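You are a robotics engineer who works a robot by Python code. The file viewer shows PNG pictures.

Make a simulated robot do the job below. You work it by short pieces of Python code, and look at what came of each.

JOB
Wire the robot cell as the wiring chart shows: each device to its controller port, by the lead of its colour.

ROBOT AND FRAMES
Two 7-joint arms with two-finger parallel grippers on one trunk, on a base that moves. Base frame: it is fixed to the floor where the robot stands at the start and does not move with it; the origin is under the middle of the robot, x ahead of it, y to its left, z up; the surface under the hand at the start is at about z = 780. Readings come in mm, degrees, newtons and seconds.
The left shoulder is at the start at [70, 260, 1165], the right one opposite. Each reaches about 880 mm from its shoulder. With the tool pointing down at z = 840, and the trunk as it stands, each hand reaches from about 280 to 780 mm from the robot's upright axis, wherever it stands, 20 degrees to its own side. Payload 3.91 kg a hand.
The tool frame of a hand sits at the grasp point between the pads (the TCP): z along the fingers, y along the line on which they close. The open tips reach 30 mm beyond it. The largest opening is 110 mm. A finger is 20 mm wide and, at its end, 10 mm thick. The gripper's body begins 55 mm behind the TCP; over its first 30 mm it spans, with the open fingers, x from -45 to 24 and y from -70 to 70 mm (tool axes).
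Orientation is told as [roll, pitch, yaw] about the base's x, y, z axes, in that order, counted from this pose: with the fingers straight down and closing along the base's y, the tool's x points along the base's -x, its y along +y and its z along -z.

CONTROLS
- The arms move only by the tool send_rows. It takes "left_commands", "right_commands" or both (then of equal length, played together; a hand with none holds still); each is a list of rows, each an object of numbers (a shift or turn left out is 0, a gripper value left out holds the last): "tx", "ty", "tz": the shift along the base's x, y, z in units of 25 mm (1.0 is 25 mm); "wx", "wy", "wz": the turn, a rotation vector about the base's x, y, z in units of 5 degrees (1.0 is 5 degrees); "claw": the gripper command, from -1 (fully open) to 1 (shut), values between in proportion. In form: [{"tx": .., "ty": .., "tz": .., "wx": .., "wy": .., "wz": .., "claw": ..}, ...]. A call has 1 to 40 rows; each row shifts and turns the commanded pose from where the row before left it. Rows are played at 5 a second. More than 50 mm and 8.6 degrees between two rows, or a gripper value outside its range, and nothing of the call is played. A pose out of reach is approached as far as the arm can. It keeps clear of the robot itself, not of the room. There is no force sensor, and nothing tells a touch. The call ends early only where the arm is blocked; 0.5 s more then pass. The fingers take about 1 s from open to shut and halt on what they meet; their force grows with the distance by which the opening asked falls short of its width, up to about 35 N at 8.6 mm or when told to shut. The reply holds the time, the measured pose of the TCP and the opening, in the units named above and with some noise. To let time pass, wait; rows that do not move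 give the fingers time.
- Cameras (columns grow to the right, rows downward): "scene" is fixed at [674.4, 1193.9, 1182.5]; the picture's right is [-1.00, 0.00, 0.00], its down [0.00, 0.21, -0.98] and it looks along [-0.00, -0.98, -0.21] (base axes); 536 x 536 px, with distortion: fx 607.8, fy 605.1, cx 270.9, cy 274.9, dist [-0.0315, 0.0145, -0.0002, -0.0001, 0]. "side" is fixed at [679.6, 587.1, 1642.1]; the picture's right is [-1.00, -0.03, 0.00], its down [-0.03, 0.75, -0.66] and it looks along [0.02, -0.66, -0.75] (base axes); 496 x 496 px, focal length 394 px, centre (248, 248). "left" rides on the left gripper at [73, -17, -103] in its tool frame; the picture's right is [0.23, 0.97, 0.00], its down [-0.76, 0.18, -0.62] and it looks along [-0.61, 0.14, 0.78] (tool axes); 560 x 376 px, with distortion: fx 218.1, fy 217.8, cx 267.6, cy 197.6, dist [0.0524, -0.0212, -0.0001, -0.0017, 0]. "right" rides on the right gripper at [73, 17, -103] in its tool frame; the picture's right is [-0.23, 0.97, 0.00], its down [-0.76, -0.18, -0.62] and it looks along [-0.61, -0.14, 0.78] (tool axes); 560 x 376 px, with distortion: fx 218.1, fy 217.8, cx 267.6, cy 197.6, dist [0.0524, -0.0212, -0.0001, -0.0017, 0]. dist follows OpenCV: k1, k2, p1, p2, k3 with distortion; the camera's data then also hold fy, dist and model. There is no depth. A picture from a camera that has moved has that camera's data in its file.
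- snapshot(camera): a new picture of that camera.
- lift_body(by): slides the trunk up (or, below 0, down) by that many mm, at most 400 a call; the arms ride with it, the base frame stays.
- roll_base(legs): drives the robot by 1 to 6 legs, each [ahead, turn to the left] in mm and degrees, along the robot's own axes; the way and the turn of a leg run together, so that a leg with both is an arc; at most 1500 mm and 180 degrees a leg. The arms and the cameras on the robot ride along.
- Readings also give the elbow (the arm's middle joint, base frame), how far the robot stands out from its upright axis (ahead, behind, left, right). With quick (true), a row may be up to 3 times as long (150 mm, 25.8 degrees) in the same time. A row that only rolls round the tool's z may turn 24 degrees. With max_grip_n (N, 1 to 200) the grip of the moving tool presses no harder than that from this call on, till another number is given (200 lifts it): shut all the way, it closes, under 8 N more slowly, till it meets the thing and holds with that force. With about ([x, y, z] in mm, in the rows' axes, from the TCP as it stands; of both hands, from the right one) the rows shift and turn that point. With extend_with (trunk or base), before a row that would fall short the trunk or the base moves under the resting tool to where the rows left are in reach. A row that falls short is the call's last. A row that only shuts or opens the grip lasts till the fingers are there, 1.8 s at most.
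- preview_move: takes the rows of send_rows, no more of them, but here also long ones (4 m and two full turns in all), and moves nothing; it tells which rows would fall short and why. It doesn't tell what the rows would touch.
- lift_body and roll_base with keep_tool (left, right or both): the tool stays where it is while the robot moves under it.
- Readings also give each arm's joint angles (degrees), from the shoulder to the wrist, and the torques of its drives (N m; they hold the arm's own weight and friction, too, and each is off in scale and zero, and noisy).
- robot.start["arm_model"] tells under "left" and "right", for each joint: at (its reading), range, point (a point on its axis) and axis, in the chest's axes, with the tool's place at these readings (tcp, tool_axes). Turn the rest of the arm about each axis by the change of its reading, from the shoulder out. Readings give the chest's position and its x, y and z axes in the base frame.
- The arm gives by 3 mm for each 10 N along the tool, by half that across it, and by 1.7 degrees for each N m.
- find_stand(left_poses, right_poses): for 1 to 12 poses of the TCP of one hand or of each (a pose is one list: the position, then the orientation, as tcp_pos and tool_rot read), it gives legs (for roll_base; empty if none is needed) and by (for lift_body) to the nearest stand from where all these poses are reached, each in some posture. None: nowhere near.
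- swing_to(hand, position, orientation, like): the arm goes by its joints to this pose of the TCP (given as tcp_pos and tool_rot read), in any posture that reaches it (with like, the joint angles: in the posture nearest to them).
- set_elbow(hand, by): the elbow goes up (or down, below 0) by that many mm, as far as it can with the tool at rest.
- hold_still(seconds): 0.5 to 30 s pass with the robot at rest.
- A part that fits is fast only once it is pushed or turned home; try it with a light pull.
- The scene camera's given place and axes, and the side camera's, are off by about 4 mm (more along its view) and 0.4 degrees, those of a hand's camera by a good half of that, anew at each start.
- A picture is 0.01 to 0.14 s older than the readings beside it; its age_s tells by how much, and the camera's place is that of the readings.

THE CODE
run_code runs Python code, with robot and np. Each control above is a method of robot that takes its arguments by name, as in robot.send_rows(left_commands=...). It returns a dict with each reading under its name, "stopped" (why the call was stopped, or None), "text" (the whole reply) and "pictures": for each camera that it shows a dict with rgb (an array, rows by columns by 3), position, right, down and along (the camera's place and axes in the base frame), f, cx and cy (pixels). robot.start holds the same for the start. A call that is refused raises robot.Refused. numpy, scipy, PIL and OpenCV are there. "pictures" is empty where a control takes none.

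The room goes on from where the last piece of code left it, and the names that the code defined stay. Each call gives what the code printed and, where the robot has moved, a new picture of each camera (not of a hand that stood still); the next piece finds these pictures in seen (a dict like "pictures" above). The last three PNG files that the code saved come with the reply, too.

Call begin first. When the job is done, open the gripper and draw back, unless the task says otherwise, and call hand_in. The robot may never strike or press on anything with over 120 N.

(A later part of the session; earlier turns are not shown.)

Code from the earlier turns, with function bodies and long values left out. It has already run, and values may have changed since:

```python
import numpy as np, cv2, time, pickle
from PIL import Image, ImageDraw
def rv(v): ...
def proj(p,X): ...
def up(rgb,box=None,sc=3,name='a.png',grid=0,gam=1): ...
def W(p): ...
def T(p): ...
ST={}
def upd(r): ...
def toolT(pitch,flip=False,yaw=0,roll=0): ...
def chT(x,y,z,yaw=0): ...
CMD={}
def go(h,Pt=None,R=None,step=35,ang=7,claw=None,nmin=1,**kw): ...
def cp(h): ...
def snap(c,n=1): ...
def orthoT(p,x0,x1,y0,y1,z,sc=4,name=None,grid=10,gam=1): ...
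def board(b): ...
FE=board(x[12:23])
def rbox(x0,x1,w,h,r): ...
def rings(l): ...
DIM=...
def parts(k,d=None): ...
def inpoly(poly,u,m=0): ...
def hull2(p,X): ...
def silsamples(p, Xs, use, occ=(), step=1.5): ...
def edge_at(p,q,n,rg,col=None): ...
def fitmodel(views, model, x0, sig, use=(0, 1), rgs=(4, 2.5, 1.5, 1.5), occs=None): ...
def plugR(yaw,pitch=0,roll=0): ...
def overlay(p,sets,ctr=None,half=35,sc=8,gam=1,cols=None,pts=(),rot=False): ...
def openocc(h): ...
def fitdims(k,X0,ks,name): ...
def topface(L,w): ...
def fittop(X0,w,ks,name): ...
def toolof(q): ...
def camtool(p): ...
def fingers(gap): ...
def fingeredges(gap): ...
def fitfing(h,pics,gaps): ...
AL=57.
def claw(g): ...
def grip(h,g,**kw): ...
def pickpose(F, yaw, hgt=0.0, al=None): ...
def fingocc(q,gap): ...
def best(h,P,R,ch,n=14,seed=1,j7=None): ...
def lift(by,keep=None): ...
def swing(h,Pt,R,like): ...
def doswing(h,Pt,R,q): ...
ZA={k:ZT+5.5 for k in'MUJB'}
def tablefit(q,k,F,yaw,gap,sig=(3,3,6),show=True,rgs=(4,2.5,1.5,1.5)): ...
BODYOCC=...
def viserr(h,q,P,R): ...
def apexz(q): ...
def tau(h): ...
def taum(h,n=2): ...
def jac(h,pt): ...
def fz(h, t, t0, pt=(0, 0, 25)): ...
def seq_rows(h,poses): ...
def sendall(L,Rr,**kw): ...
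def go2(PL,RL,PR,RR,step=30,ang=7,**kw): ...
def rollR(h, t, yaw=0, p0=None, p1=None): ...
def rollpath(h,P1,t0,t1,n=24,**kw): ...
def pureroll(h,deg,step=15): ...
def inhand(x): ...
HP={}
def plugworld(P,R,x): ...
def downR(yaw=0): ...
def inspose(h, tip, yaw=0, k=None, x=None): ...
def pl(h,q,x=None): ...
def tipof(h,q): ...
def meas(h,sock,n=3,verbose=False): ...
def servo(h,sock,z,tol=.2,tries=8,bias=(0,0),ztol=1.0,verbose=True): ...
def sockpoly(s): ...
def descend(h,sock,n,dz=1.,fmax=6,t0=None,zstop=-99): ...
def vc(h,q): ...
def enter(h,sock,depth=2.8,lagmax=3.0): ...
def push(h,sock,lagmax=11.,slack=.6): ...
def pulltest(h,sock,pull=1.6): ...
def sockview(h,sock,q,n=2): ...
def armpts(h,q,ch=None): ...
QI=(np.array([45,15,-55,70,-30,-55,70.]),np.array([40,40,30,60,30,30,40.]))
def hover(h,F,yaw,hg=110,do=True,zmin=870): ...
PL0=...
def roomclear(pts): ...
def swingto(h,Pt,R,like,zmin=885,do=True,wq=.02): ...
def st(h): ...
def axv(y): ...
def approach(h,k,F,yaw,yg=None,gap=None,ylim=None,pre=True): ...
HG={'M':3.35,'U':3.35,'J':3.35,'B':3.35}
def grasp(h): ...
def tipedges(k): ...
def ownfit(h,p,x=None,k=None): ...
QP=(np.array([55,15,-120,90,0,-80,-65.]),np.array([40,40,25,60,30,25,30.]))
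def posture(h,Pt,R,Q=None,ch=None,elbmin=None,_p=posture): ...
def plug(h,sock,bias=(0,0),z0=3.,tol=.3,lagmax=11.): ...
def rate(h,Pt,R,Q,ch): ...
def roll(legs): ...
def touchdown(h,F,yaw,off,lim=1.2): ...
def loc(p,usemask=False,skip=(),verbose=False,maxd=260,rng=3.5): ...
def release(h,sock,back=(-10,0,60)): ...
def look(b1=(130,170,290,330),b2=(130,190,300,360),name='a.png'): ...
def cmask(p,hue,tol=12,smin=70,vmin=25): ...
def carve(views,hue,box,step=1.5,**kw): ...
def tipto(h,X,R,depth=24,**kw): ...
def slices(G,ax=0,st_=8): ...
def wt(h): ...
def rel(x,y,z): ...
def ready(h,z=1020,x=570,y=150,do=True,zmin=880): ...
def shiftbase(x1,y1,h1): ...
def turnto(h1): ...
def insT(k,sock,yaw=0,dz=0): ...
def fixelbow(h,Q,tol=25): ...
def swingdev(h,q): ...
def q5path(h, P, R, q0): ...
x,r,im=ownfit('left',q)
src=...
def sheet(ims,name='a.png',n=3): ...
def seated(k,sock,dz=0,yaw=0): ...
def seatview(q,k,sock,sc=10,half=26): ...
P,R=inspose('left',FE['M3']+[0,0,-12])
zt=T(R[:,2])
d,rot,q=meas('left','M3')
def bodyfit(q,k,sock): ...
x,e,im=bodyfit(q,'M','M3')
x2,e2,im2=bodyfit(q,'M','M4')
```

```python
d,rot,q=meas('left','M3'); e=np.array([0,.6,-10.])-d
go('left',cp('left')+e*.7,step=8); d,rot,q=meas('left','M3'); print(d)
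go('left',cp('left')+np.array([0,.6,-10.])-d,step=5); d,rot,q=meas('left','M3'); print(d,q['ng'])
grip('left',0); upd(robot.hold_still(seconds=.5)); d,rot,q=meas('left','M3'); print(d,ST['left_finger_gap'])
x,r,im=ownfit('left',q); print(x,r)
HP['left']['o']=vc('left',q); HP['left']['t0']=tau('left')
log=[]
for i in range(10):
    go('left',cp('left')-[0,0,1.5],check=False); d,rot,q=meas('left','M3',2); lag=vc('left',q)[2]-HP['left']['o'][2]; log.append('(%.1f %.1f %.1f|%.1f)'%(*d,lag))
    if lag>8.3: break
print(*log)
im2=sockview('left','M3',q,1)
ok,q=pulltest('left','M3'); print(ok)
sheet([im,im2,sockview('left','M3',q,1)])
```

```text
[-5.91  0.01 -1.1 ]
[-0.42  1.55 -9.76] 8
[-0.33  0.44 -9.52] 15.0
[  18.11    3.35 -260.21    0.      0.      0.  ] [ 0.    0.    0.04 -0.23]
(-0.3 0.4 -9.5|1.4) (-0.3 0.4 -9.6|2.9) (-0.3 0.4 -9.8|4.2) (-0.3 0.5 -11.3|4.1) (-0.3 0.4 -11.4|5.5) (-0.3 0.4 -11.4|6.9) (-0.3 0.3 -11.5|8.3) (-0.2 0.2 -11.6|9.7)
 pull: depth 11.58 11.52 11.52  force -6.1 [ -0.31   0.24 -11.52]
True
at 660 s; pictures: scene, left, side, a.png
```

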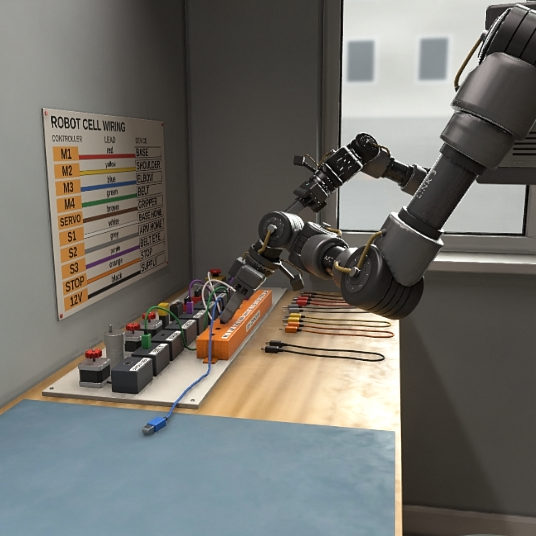

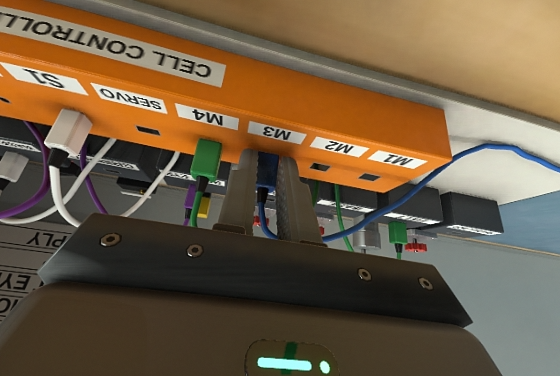

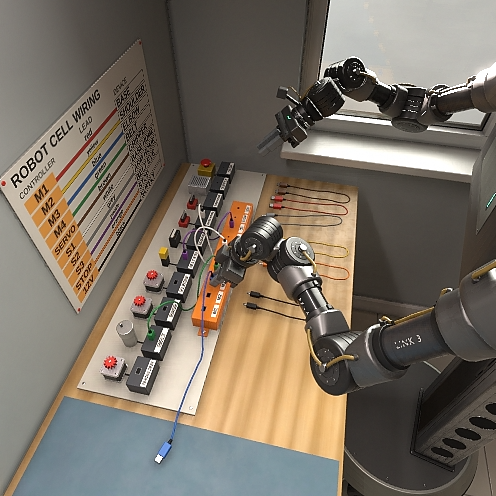

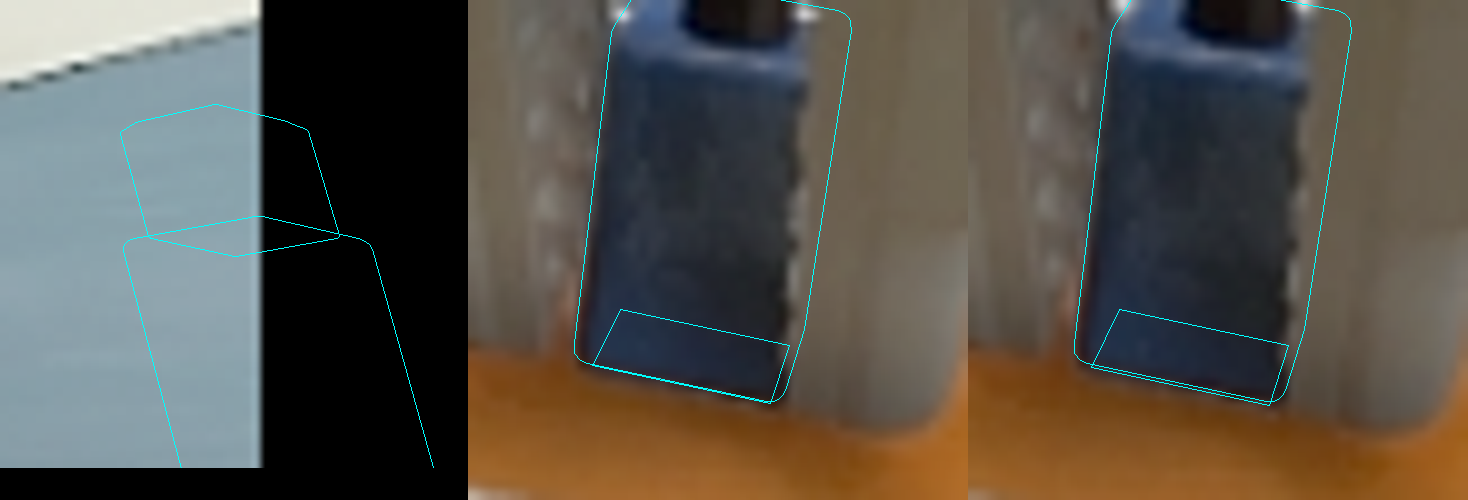

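```python
release('left','M3',back=(-25,0,45))
q=loc(snap('left',3)); sheet([seatview(q,'M','M3'),seatview(q,'M','M4'),seatview(q,'J','S1',half=30),np.array(up(q['rgb'][::-1,::-1],(200,150,560,376),3,None,gam=.7))])
go('left',cp('left')+[0,0,70],step=25)
for y0,hd in[(20,0),(20,8),(20,15),(50,0),(50,8),(-10,10)]:
    ch=chT(150,y0,1345,hd)
    print(y0,hd,'pickR',round(rate('right',*pickpose([675,129],-4),QP,ch)[0]),round(rate('right',*pickpose([675,125],-24),QP,ch)[0]),'pickL',round(rate('left',*pickpose([677,165],-4),QP,ch)[0]),round(rate('left',*pickpose([677,170],24),QP,ch)[0]))
for y0,hd in[(20,-8),(20,-15),(20,-20),(50,-15),(50,-20),(-10,-10),(-10,-15)]:
    ch=chT(150,y0,1300,hd)
    a=rate('left',*insT('B','12V'),QI,ch); b=rate('right',*insT('B','SUPPLY'),QI,ch); print(y0,hd,'12V',round(a[0]),'SUP',round(b[0]),b[1].round(),'room %.0f'%roomclear(armpts('right',b[1],ch)))
```

```text
20 0 pickR 1 -99 pickL 14 23
20 8 pickR 8 -1 pickL 14 22
20 15 pickR 15 7 pickL 14 15
50 0 pickR 6 -4 pickL 13 22
50 8 pickR 13 5 pickL 13 18
-10 10 pickR 6 -6 pickL 14 23
20 -8 12V 6 SUP 28 [ 47.  12. -38.  60. -39. -55.  64.] room 93
20 -15 12V 14 SUP 19 [ 54.   3. -49.  47. -37. -47.  65.] room 99
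20 -20 12V 19 SUP 11 [ 58.  -5. -50.  34. -33. -42.  57.] room 106
50 -15 12V 10 SUP 22 [ 55.   6. -48.  46. -38. -44.  64.] room 101
50 -20 12V 16 SUP 13 [ 58.  -3. -49.  33. -34. -40.  56.] room 109
-10 -10 12V 13 SUP 22 [ 46.   6. -37.  58. -33. -58.  57.] room 95
-10 -15 12V 18 SUP 17 [ 54.   1. -50.  47. -35. -48.  65.] room 97
at 664 s; pictures: scene, left, side, a.png
```

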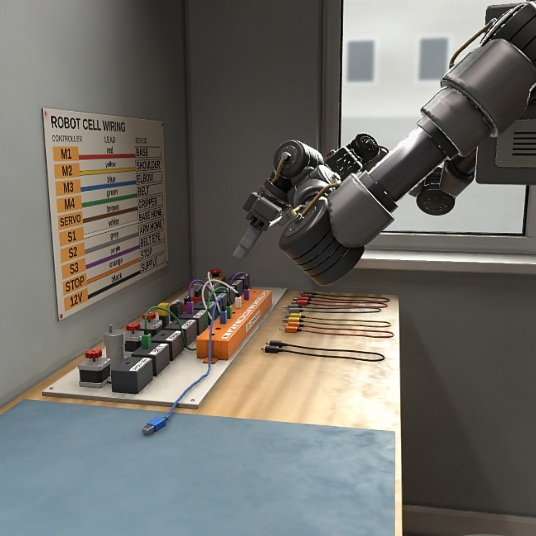

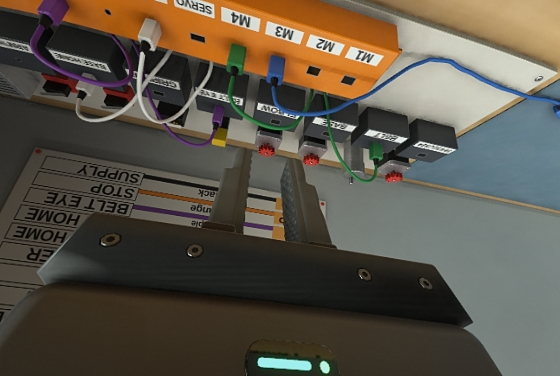

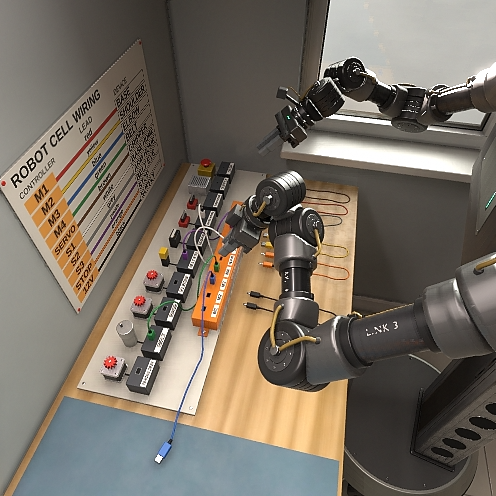

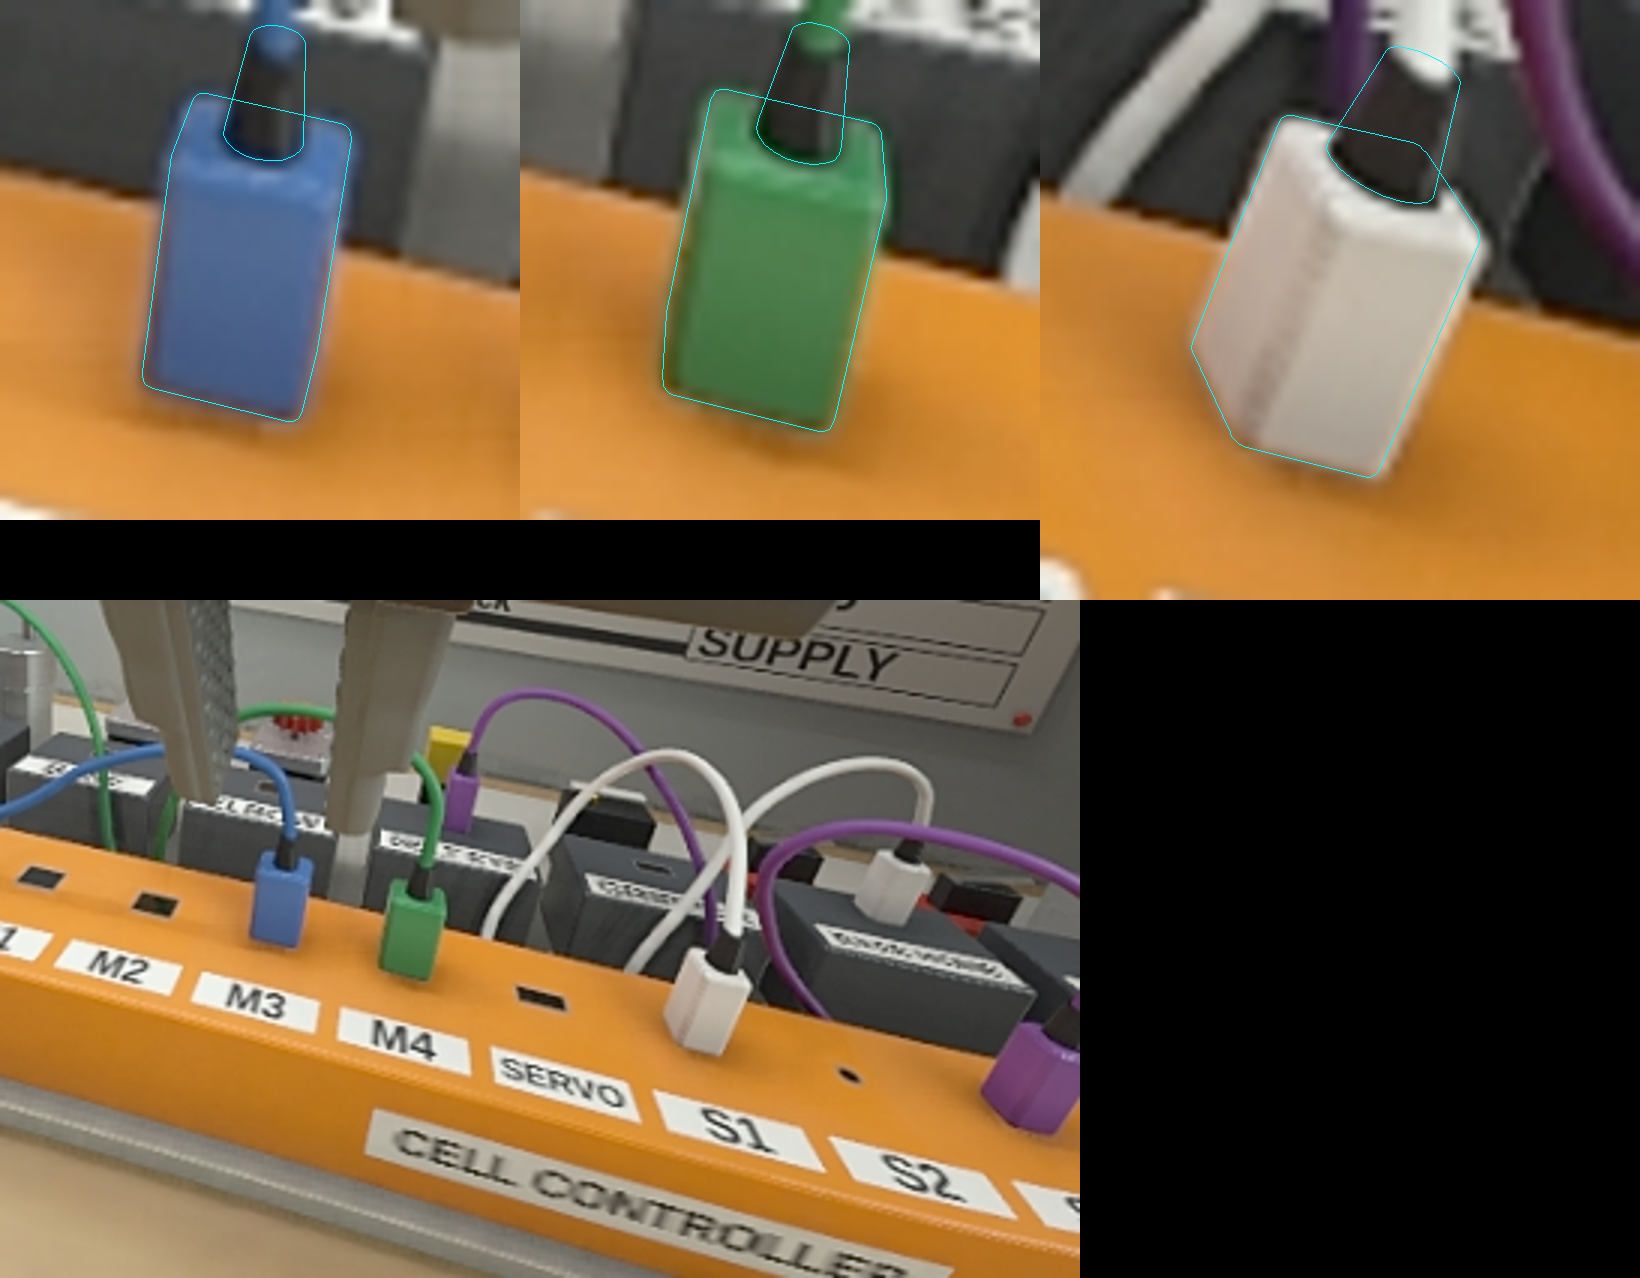

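```python
lift(40)
go('left',[700,200,1040],step=30)
ready('left'); ready('right',y=170)
shiftbase(150,20,12)
st('left'); st('right')
```

```text
swing left [ 58.  34. -88. 115. -11. -80. -81.] ikerr 0.0 low 989 overboard 989 gap 225 room 233
left cmd [ 738.  168. 1020.] q [ 58.  34. -90. 115.  -5. -80. -85.] elb [ 580.  507. 1173.] grip 22.5 ch 1348 room 236 arms 234
swing right [  43.   33.  -83.  115.   49.  -77. -145.] ikerr 0.0 low 989 overboard 1021 gap 126 room 71
right cmd [ 672. -145. 1020.] q [  43.   34.  -82.  115.   44.  -77. -140.] elb [ 351. -358. 1108.] grip 19.0 ch 1346 room 89 arms 130
turn to 90 drive -118
base [139.3 136.4  90.6] None
base [147.5  24.6  90.4] None
base [147.5  22.7  12.8] None
[147.5  22.7  12.8]
left cmd [ 677.  293. 1020.] q [ 58.  34. -89. 115.  -9. -80. -82.] elb [ 391.  537. 1171.] grip 22.5 ch 1347 room 300 arms 130
right cmd [ 744.  -19. 1020.] q [  44.   34.  -82.  116.   44.  -77. -140.] elb [ 539. -345. 1110.] grip 19.0 ch 1347 room 79 arms 130
at 683 s; pictures: scene, right, left, side
```

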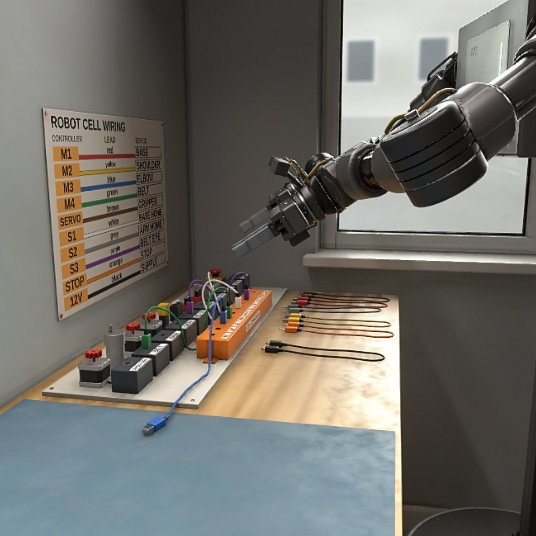

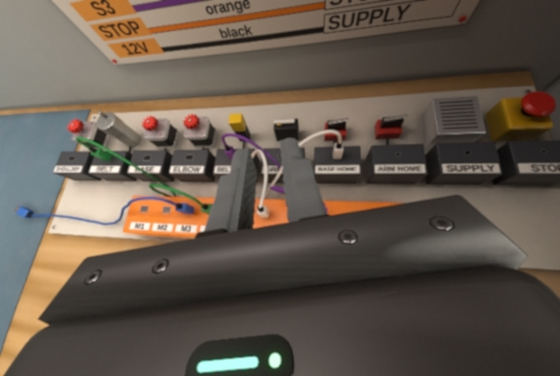

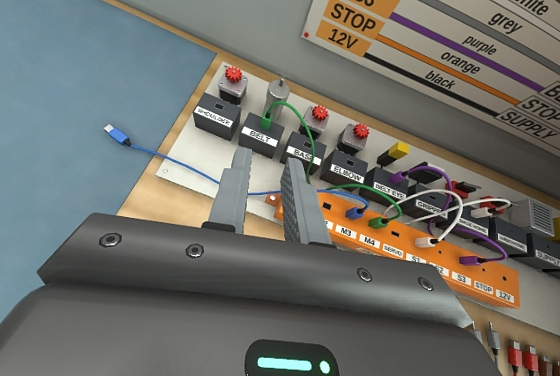

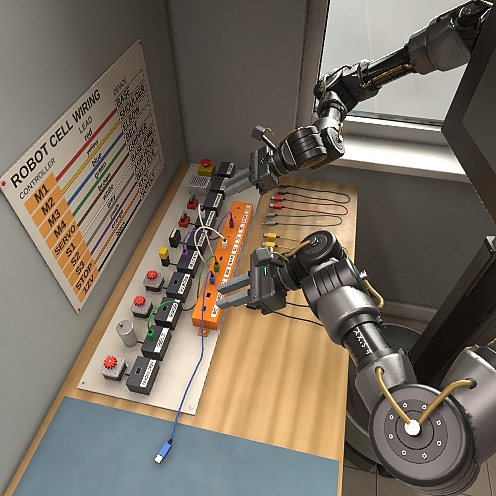

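```python
go('right',[700,-90,1000],toolT(AL,True,12))
hover('left',PL0['black'][0][:2],-4,120,zmin=845)
VB=[]
for F,yw,hg in[([672,200],0,45),([668,165],-4,28),([660,150],10,28)]:
    go('left',*pickpose(F,yw,hg),step=25,claw=claw(60)); upd(robot.hold_still(seconds=.6)); q=loc(snap('left',4)); VB.append(q); print(q['ng'])
st('left')
sheet([np.array(up(q['rgb'],(200,100,400,240),4.5,None,gam=.6)) for q in VB],n=2)
```

```text
swing left [  71.   13. -134.  105.   27.  -74.  -83.] ikerr 0.0 low 892 overboard 999 gap 113 room 299
left cmd [642. 167. 924.] q [  72.   12. -135.  105.   25.  -74.  -80.] elb [ 485.  427. 1208.] grip 22.5 ch 1347 room 332 arms 116
7
9
7
left cmd [626. 144. 832.] q [  51.    4. -130.   83.   48.  -78.  -98.] elb [ 434.  360. 1094.] grip 59.8 ch 1347 room 349 arms 140
at 691 s; pictures: scene, right, left, side, a.png
```

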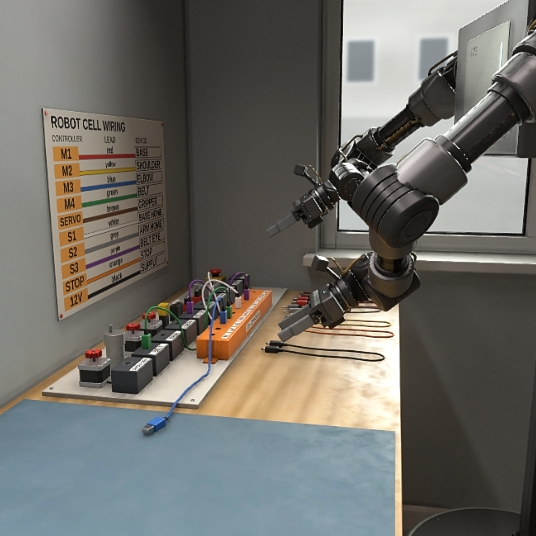

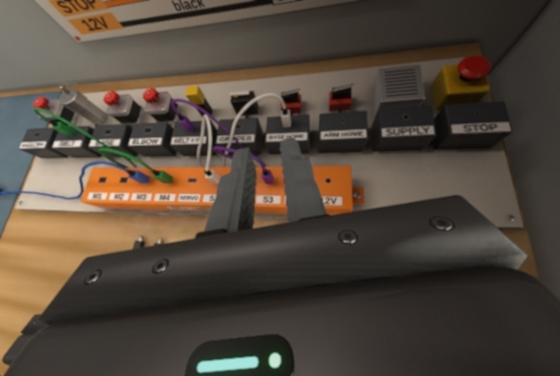

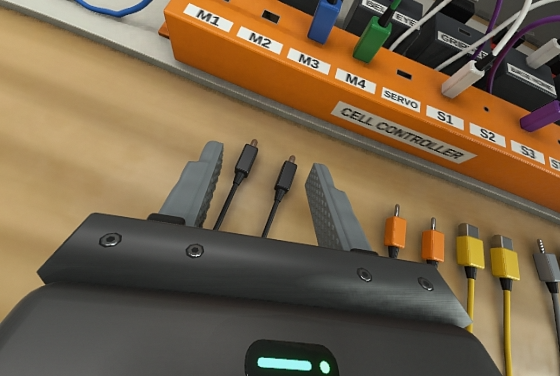

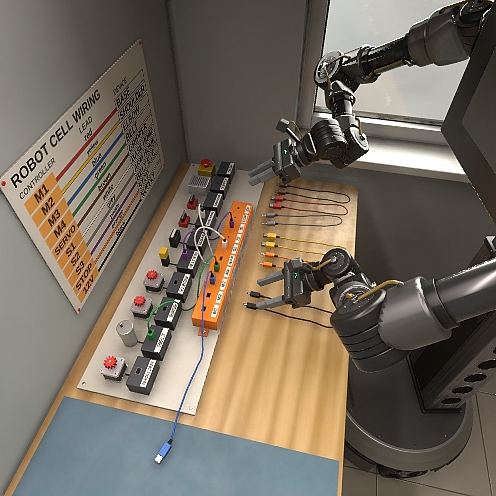

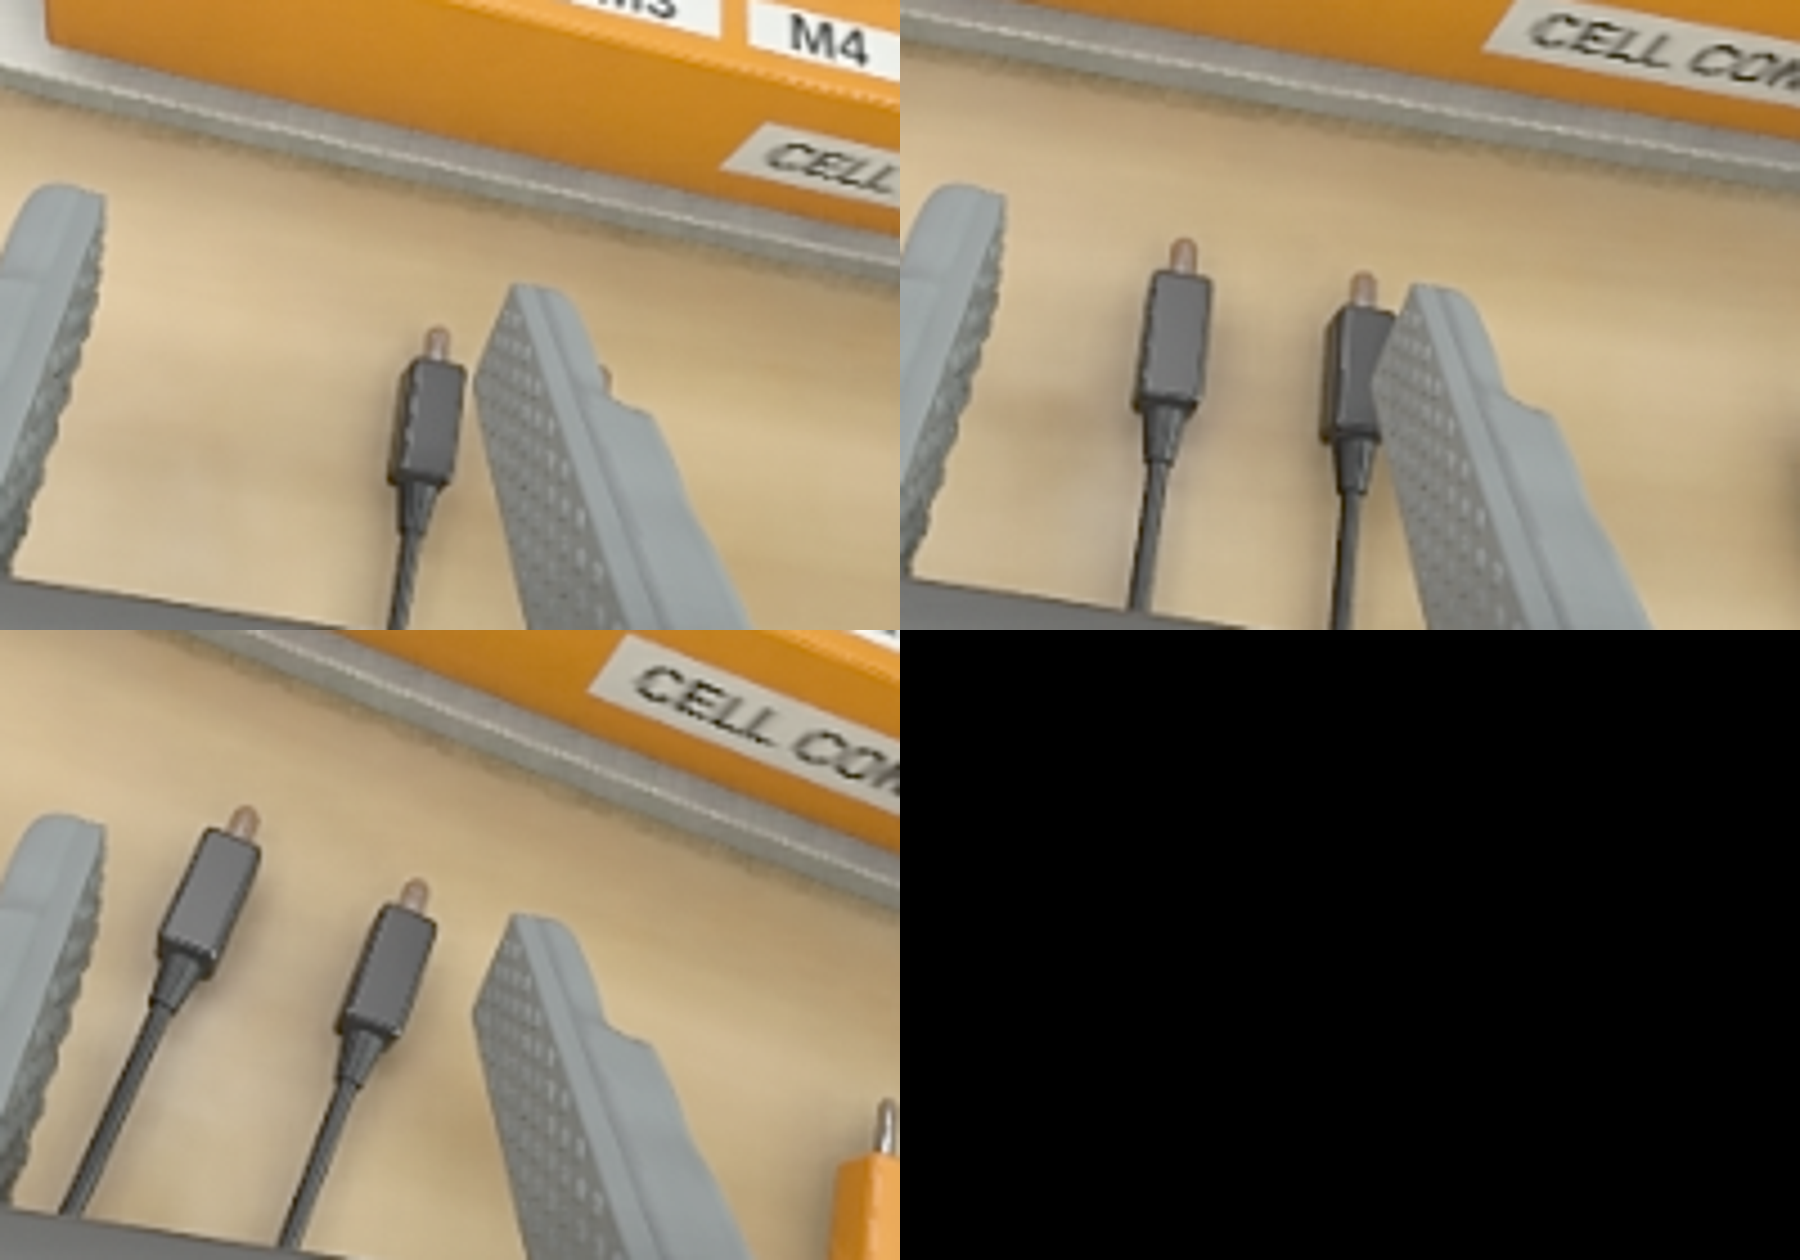

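```python
def dimfit(views,k,F,yaw,keys=('L','w','h','tl','tw'),sg=(1,1,1,2,.5)):
    d0=DIM[k]
    def model(x,iv):
        d=dict(d0); d.update(zip(keys,x[3:]))
        if k in'JB': d['th']=d['tw']
        return [A@plugR(x[2]).T+W([x[0],x[1],ZA[k]-6+d['h']/2]) for A in parts(k,d)]
    x,e,n=fitmodel(views,model,[F[0],F[1],yaw]+[d0[a] for a in keys],(3,3,5)+tuple(sg),use=(0,1,2),occs=[fingocc(q,q['gap'])+[BODYOCC[q['hand']]] for q in views])
    print(x,e,n); return x,[overlay(q,model(x,0),half=30,sc=9,gam=.7) for q in views]
x,ims=dimfit(VB,'B',[677,165],-4); x2,ims2=dimfit(VB[2:],'B',[675,129],-4)
sheet(ims+ims2)
```

```text
[676.84 163.4   -2.62  25.15  11.45  13.09   9.53   5.37] 0.3086120874828588 232
[675.69 127.33  -2.28  25.3   11.61  12.18   9.38   5.36] 0.3037098161545301 77
at 691 s; pictures: a.png
```

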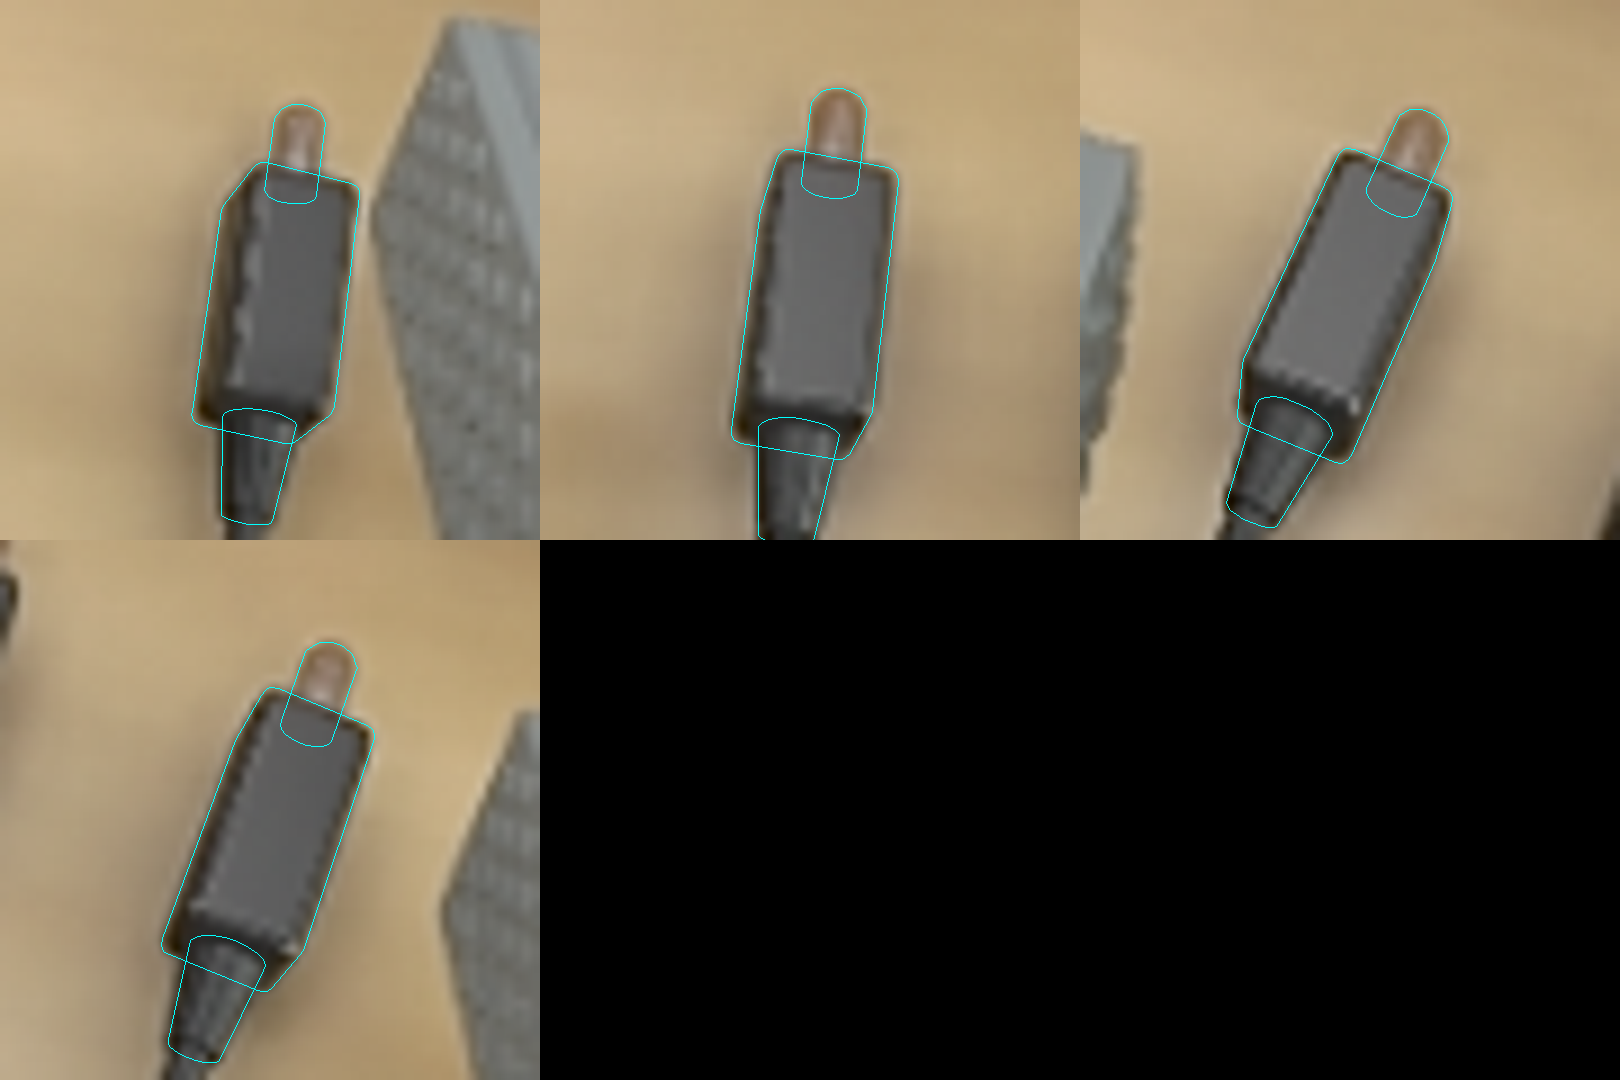

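```python
DIM['B']['tl']=9.5; HG['J']=3.35
go('left',cp('left')+[0,10,70],step=25,claw=claw(30)); go('left',[640,400,930],toolT(AL,True,8))
hover('right',[675.7,127.3],-2,110,zmin=845)
sheet(approach('right','B',[675.7,127.3],-2.3,ylim=(-17,17)))
```

```text
swing right [  54.    4. -109.   92.    4. -100.  -67.] ikerr 0.0 low 876 overboard 999 gap 68 room 51
right cmd [641. 129. 914.] q [  54.    4. -109.   92.    6. -100.  -68.] elb [ 567. -148. 1118.] grip 19.0 ch 1347 room 234 arms 69
 fit 45 [675.77 127.66  -1.4 ] 0.26 ng 9 viserr [ 1.02  0.54 -1.32]
 fit 20 [675.8  127.42  -2.04] 0.3 ng 6 viserr [ 0.4  -0.24 -2.41]
right cmd [642. 129. 824.] q [  50.   -0. -117.   75.    7.  -89.  -61.] elb [ 539. -124. 1092.] grip 20.7 ch 1347 room 262 arms 101
at 701 s; pictures: scene, right, left, side, a.png
```

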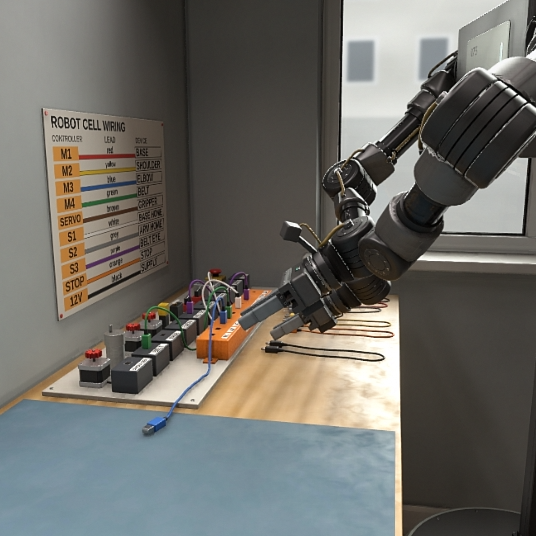

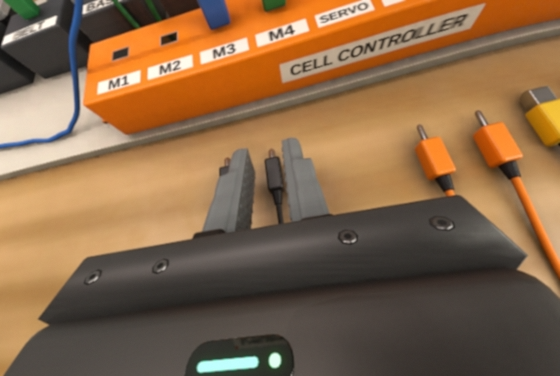

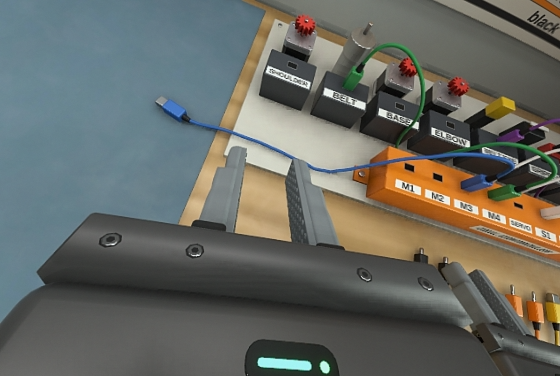

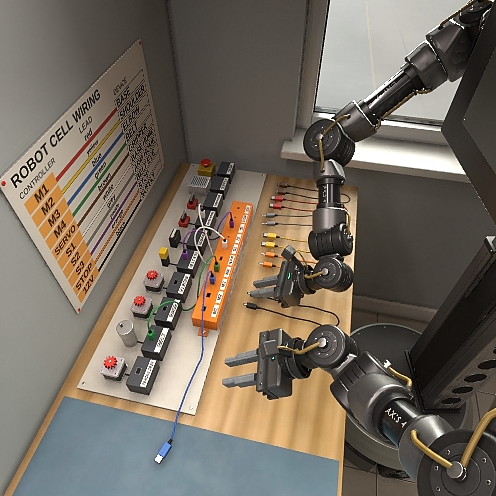

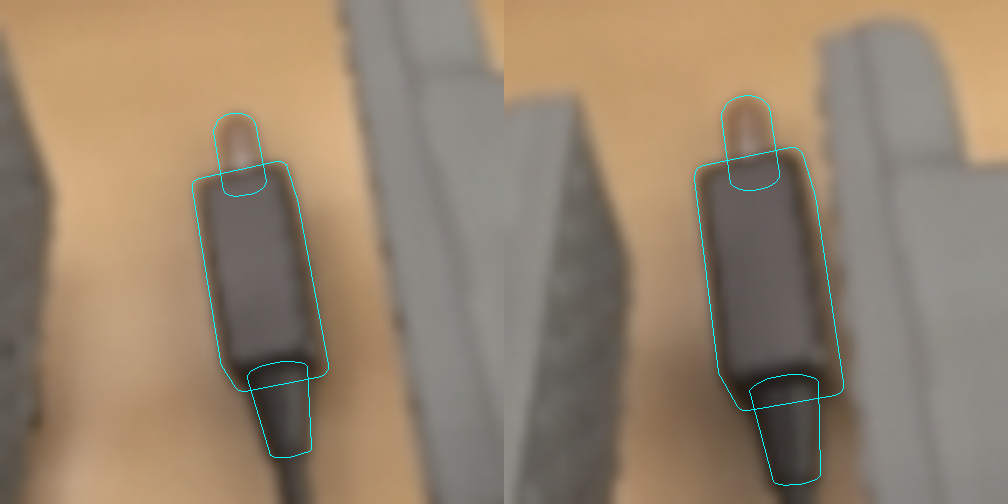

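```python
ims=grasp('right')
assert 9.5<ST['right_finger_gap']<12 and HP['right']['k']=='B'
go('right',cp('right')+[-3,0,40],step=15)
go('right',[645,-60,885],toolT(AL,True,12),step=25); st('right')
q=loc(snap('left',3)); qr=loc(snap('right',3)); print(q['ng'],qr['ng'])
sheet(ims+[np.array(orthoT(q,620,720,110,220,785,5,None,grid=10)),np.array(orthoT(qr,620,720,110,220,785,5,None,grid=10))])
```

```text
touch [(1.8, 0.7), (1.2, -0.5), (0.6, 0.8), (-0.0, 3.0)]
 apex [660.54 127.88 782.45] [660.66 127.96 782.24] 5 grip 11.0
 inhand [14.64  3.35  0.2 ] [-0.] [14.65  3.35  0.2 ] [0.]
right cmd [645. -60. 885.] q [  76.   13. -148.  112.  -28.  -90.   -6.] elb [ 636. -205. 1232.] grip 11.0 ch 1347 room 166 arms 279
0 8
at 714 s; pictures: scene, right, side, a.png
```

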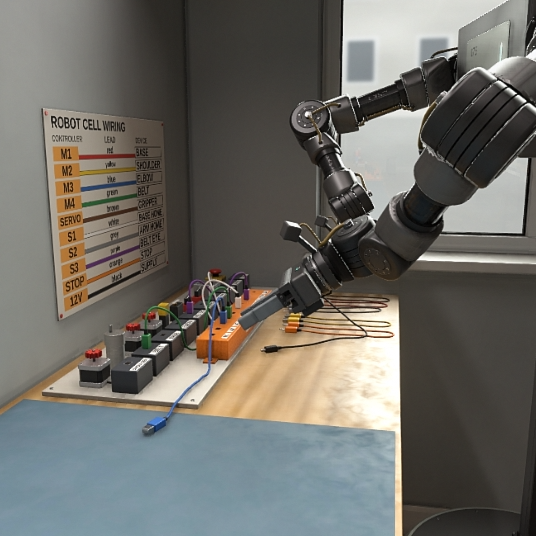

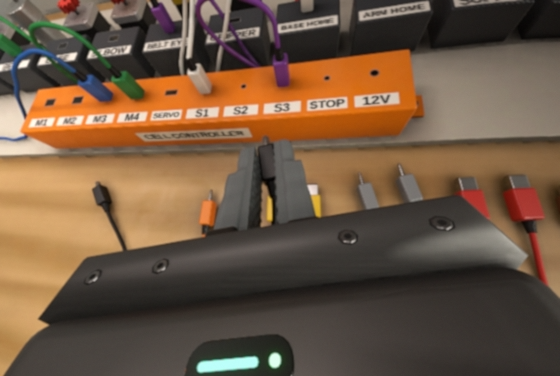

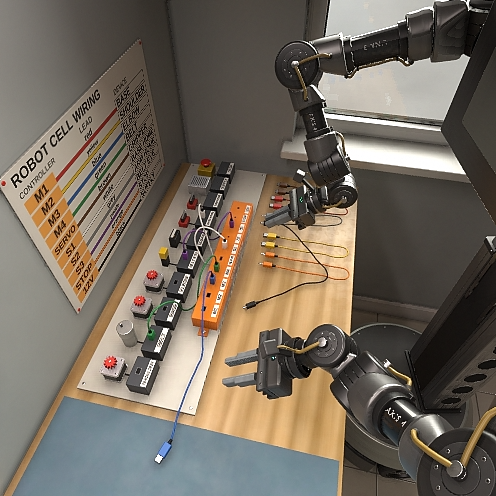

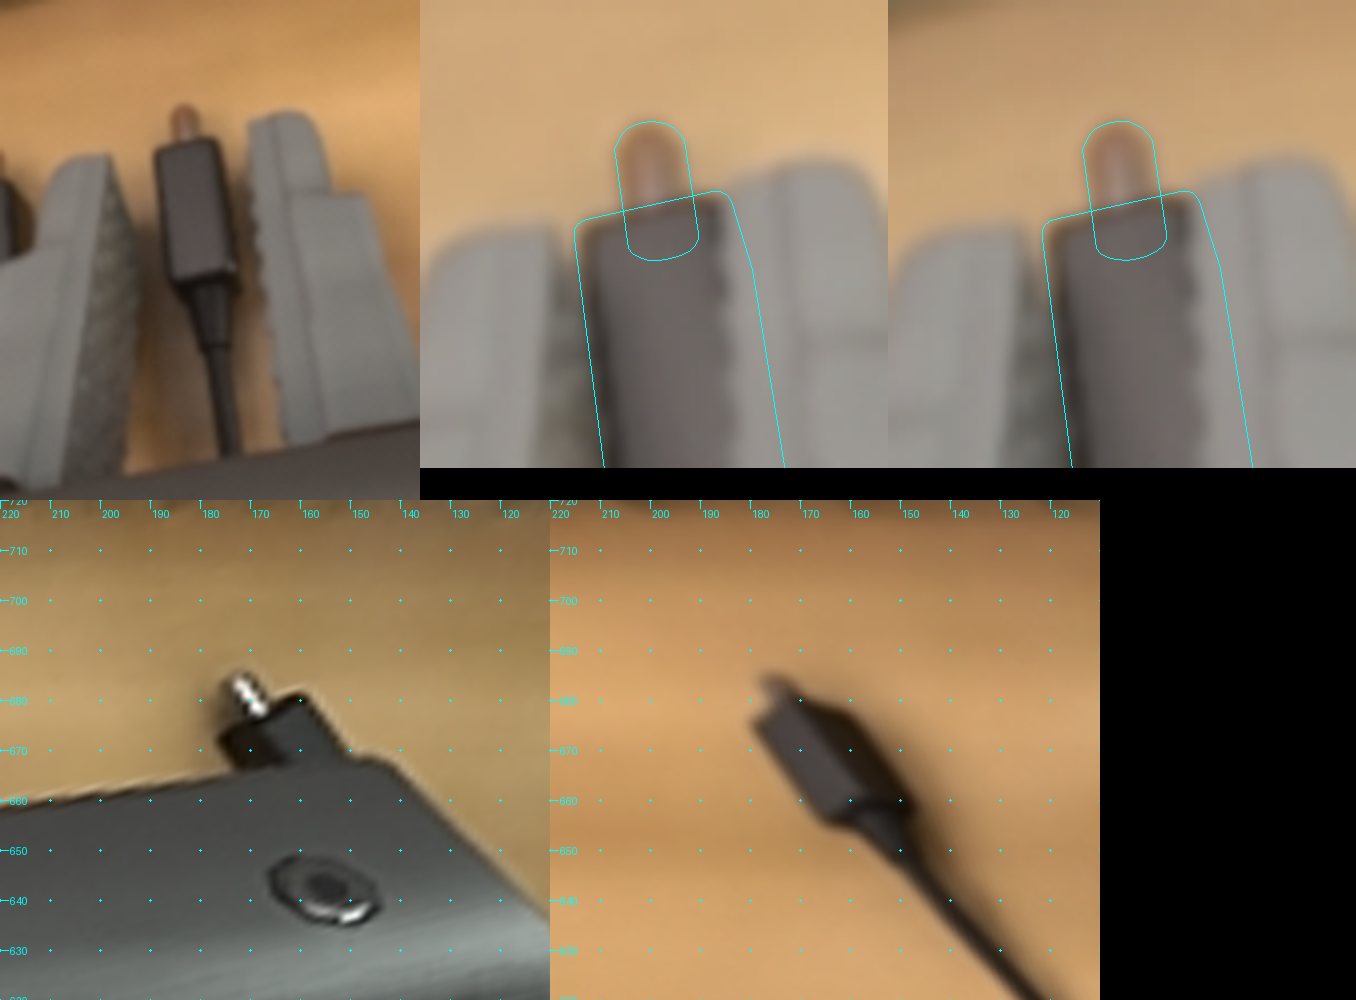

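```python
x,e,im=tablefit(qr,'B',[677,170],35,11,sig=(4,4,8)); print(x,e)
try:
    go('right',[668,-65,885],toolT(AL,True,20),step=25)
except RuntimeError as ex: print(ex)
st('right')
print(posture('right',cp('right'),CMD['right'][1]))
print(hover('left',x[:2],22,110,zmin=845,do=False))
```

```text
[676.24 170.51  39.01] 0.5391891813843661
PREVIEW: right hand would fall short: row 1, 2 (row 1: joint 3 at its end (1 is at the shoulder); short by 7.0 mm and 3.0 degrees; another posture of the arm reaches the last pose; with extend_with the robot looks for a place from which the rows are in reach)
right cmd [645. -60. 885.] q [  76.   13. -148.  112.  -28.  -90.   -6.] elb [ 636. -205. 1232.] grip 11.0 ch 1347 room 166 arms 279
(array([  71.77,   15.23, -137.89,  111.1 ,  -51.66,  -90.72,    7.73]), 0.004018023771262104, array([ 627.6 , -217.63, 1208.76]))
swing left [  57.    8. -111.   96.    3.  -95.  -66.] ikerr 0.0 low 864 overboard 999 gap 31 room 324
True
at 714 s; pictures: scene, side
```

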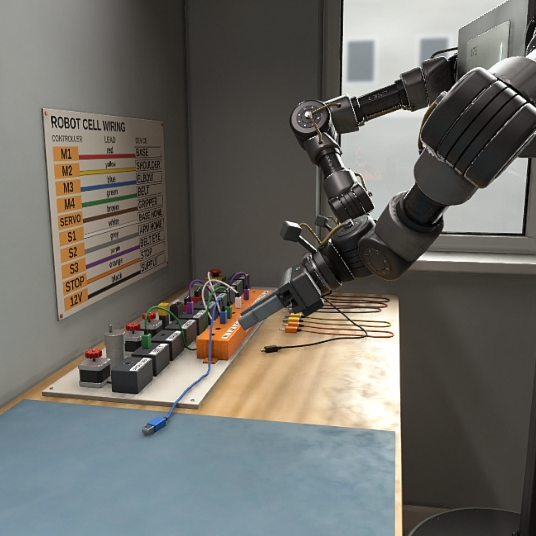

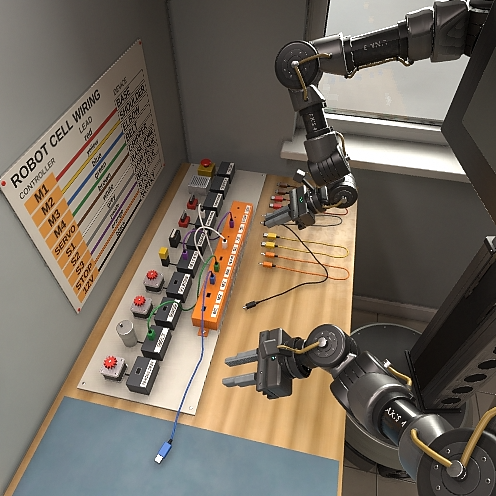

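```python
hover('left',x[:2],22,110,zmin=845)
ims=approach('left','B',x[:2],x[2],ylim=(-26,26)); sheet(ims)
```

```text
swing left [  57.    8. -111.   96.    3.  -95.  -66.] ikerr 0.0 low 864 overboard 999 gap 31 room 324
left cmd [644. 157. 914.] q [  57.    8. -112.   96.    6.  -96.  -68.] elb [ 457.  385. 1132.] grip 29.7 ch 1347 room 335 arms 30
 fit 45 [677.23 168.99  36.67] 0.31 ng 10 viserr [-0.69  0.15 -1.91]
 fit 20 [677.13 169.18  37.  ] 0.23 ng 9 viserr [ 1.09  0.21 -2.37]
left cmd [646. 152. 824.] q [  51.    1. -118.   76.    7.  -87.  -62.] elb [ 441.  336. 1097.] grip 26.0 ch 1347 room 330 arms 22
at 720 s; pictures: scene, left, side, a.png
```

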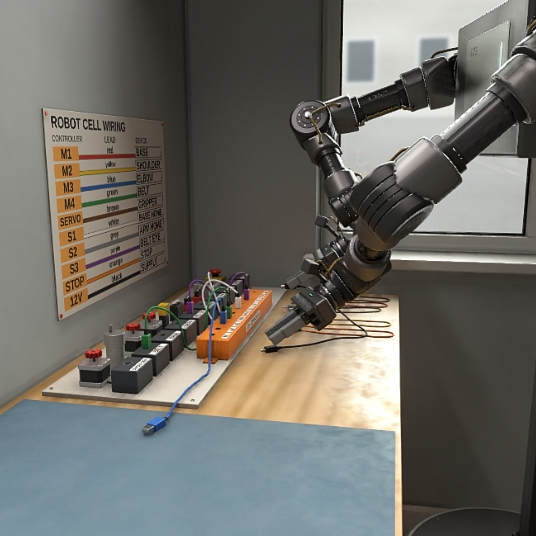

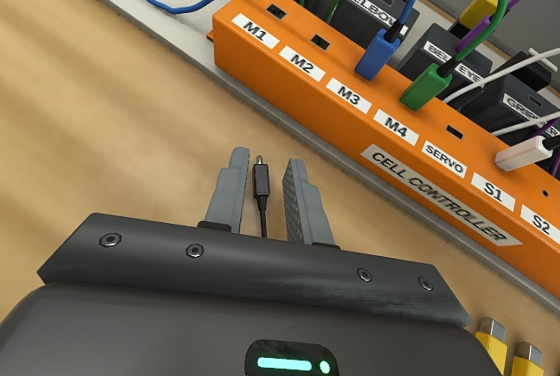

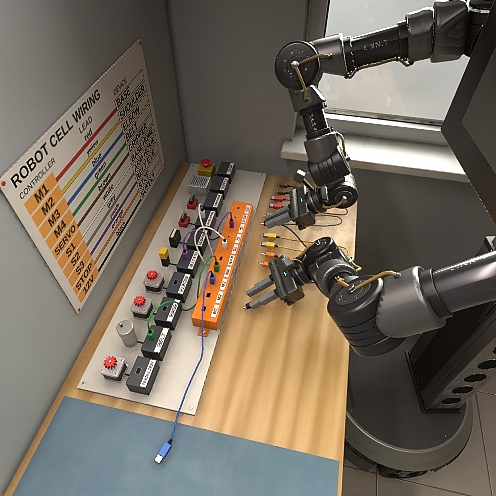

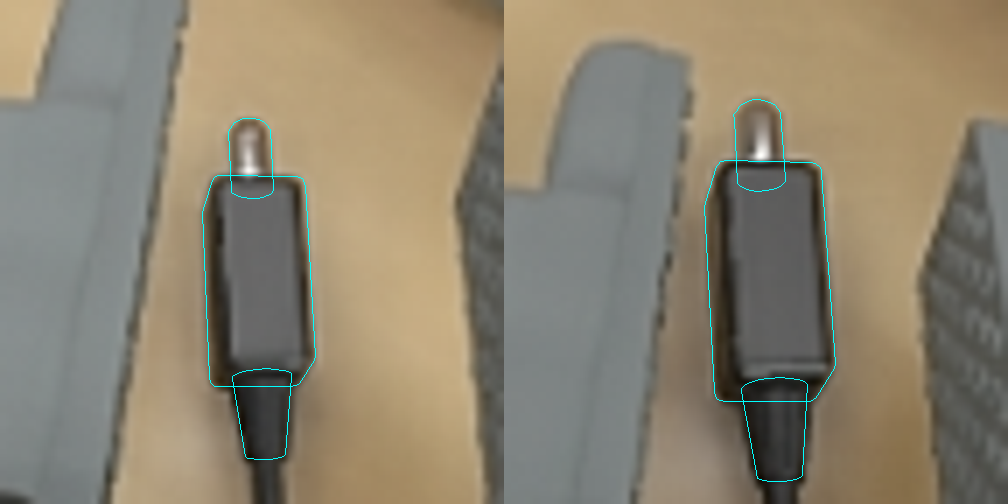

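```python
ims=grasp('left'); sheet(ims)
assert 9.5<ST['left_finger_gap']<12 and HP['left']['k']=='B'
go2([660,185,920],toolT(50,True,16),[665,-50,935],toolT(48,True,10)); st('left'); st('right')
go2([700,215,1020],toolT(42,True,10),[735,-25,1020],toolT(40,True,8)); st('left'); st('right')
```

```text
touch [(1.8, -0.6), (1.2, -0.2), (0.6, 1.7), (-0.0, 3.9)]
 apex [664.41 159.63 781.92] [663.68 158.58 781.99] 6 grip 10.8
 inhand [17.41  3.35 -0.4 ] [-0.] [17.4   3.35 -0.4 ] [-0.]
left cmd [660. 185. 920.] q [ 52.  16. -96.  99.  -5. -86. -78.] elb [ 427.  430. 1115.] grip 10.8 ch 1347 room 315 arms 41
right cmd [665. -50. 935.] q [ 57.  35. -96. 118. -46. -82. -38.] elb [ 583. -343. 1167.] grip 11.0 ch 1347 room 50 arms 41
left cmd [ 700.  215. 1020.] q [  30.    7.  -39.  106.  -25.  -91. -118.] elb [ 357.  366. 1033.] grip 10.8 ch 1347 room 282 arms 50
right cmd [ 735.  -25. 1020.] q [  19.    3.  -10.  114.  -46.  -96. -120.] elb [ 425. -194. 1001.] grip 11.0 ch 1347 room 152 arms 50
at 733 s; pictures: scene, right, left, side, a.png
```

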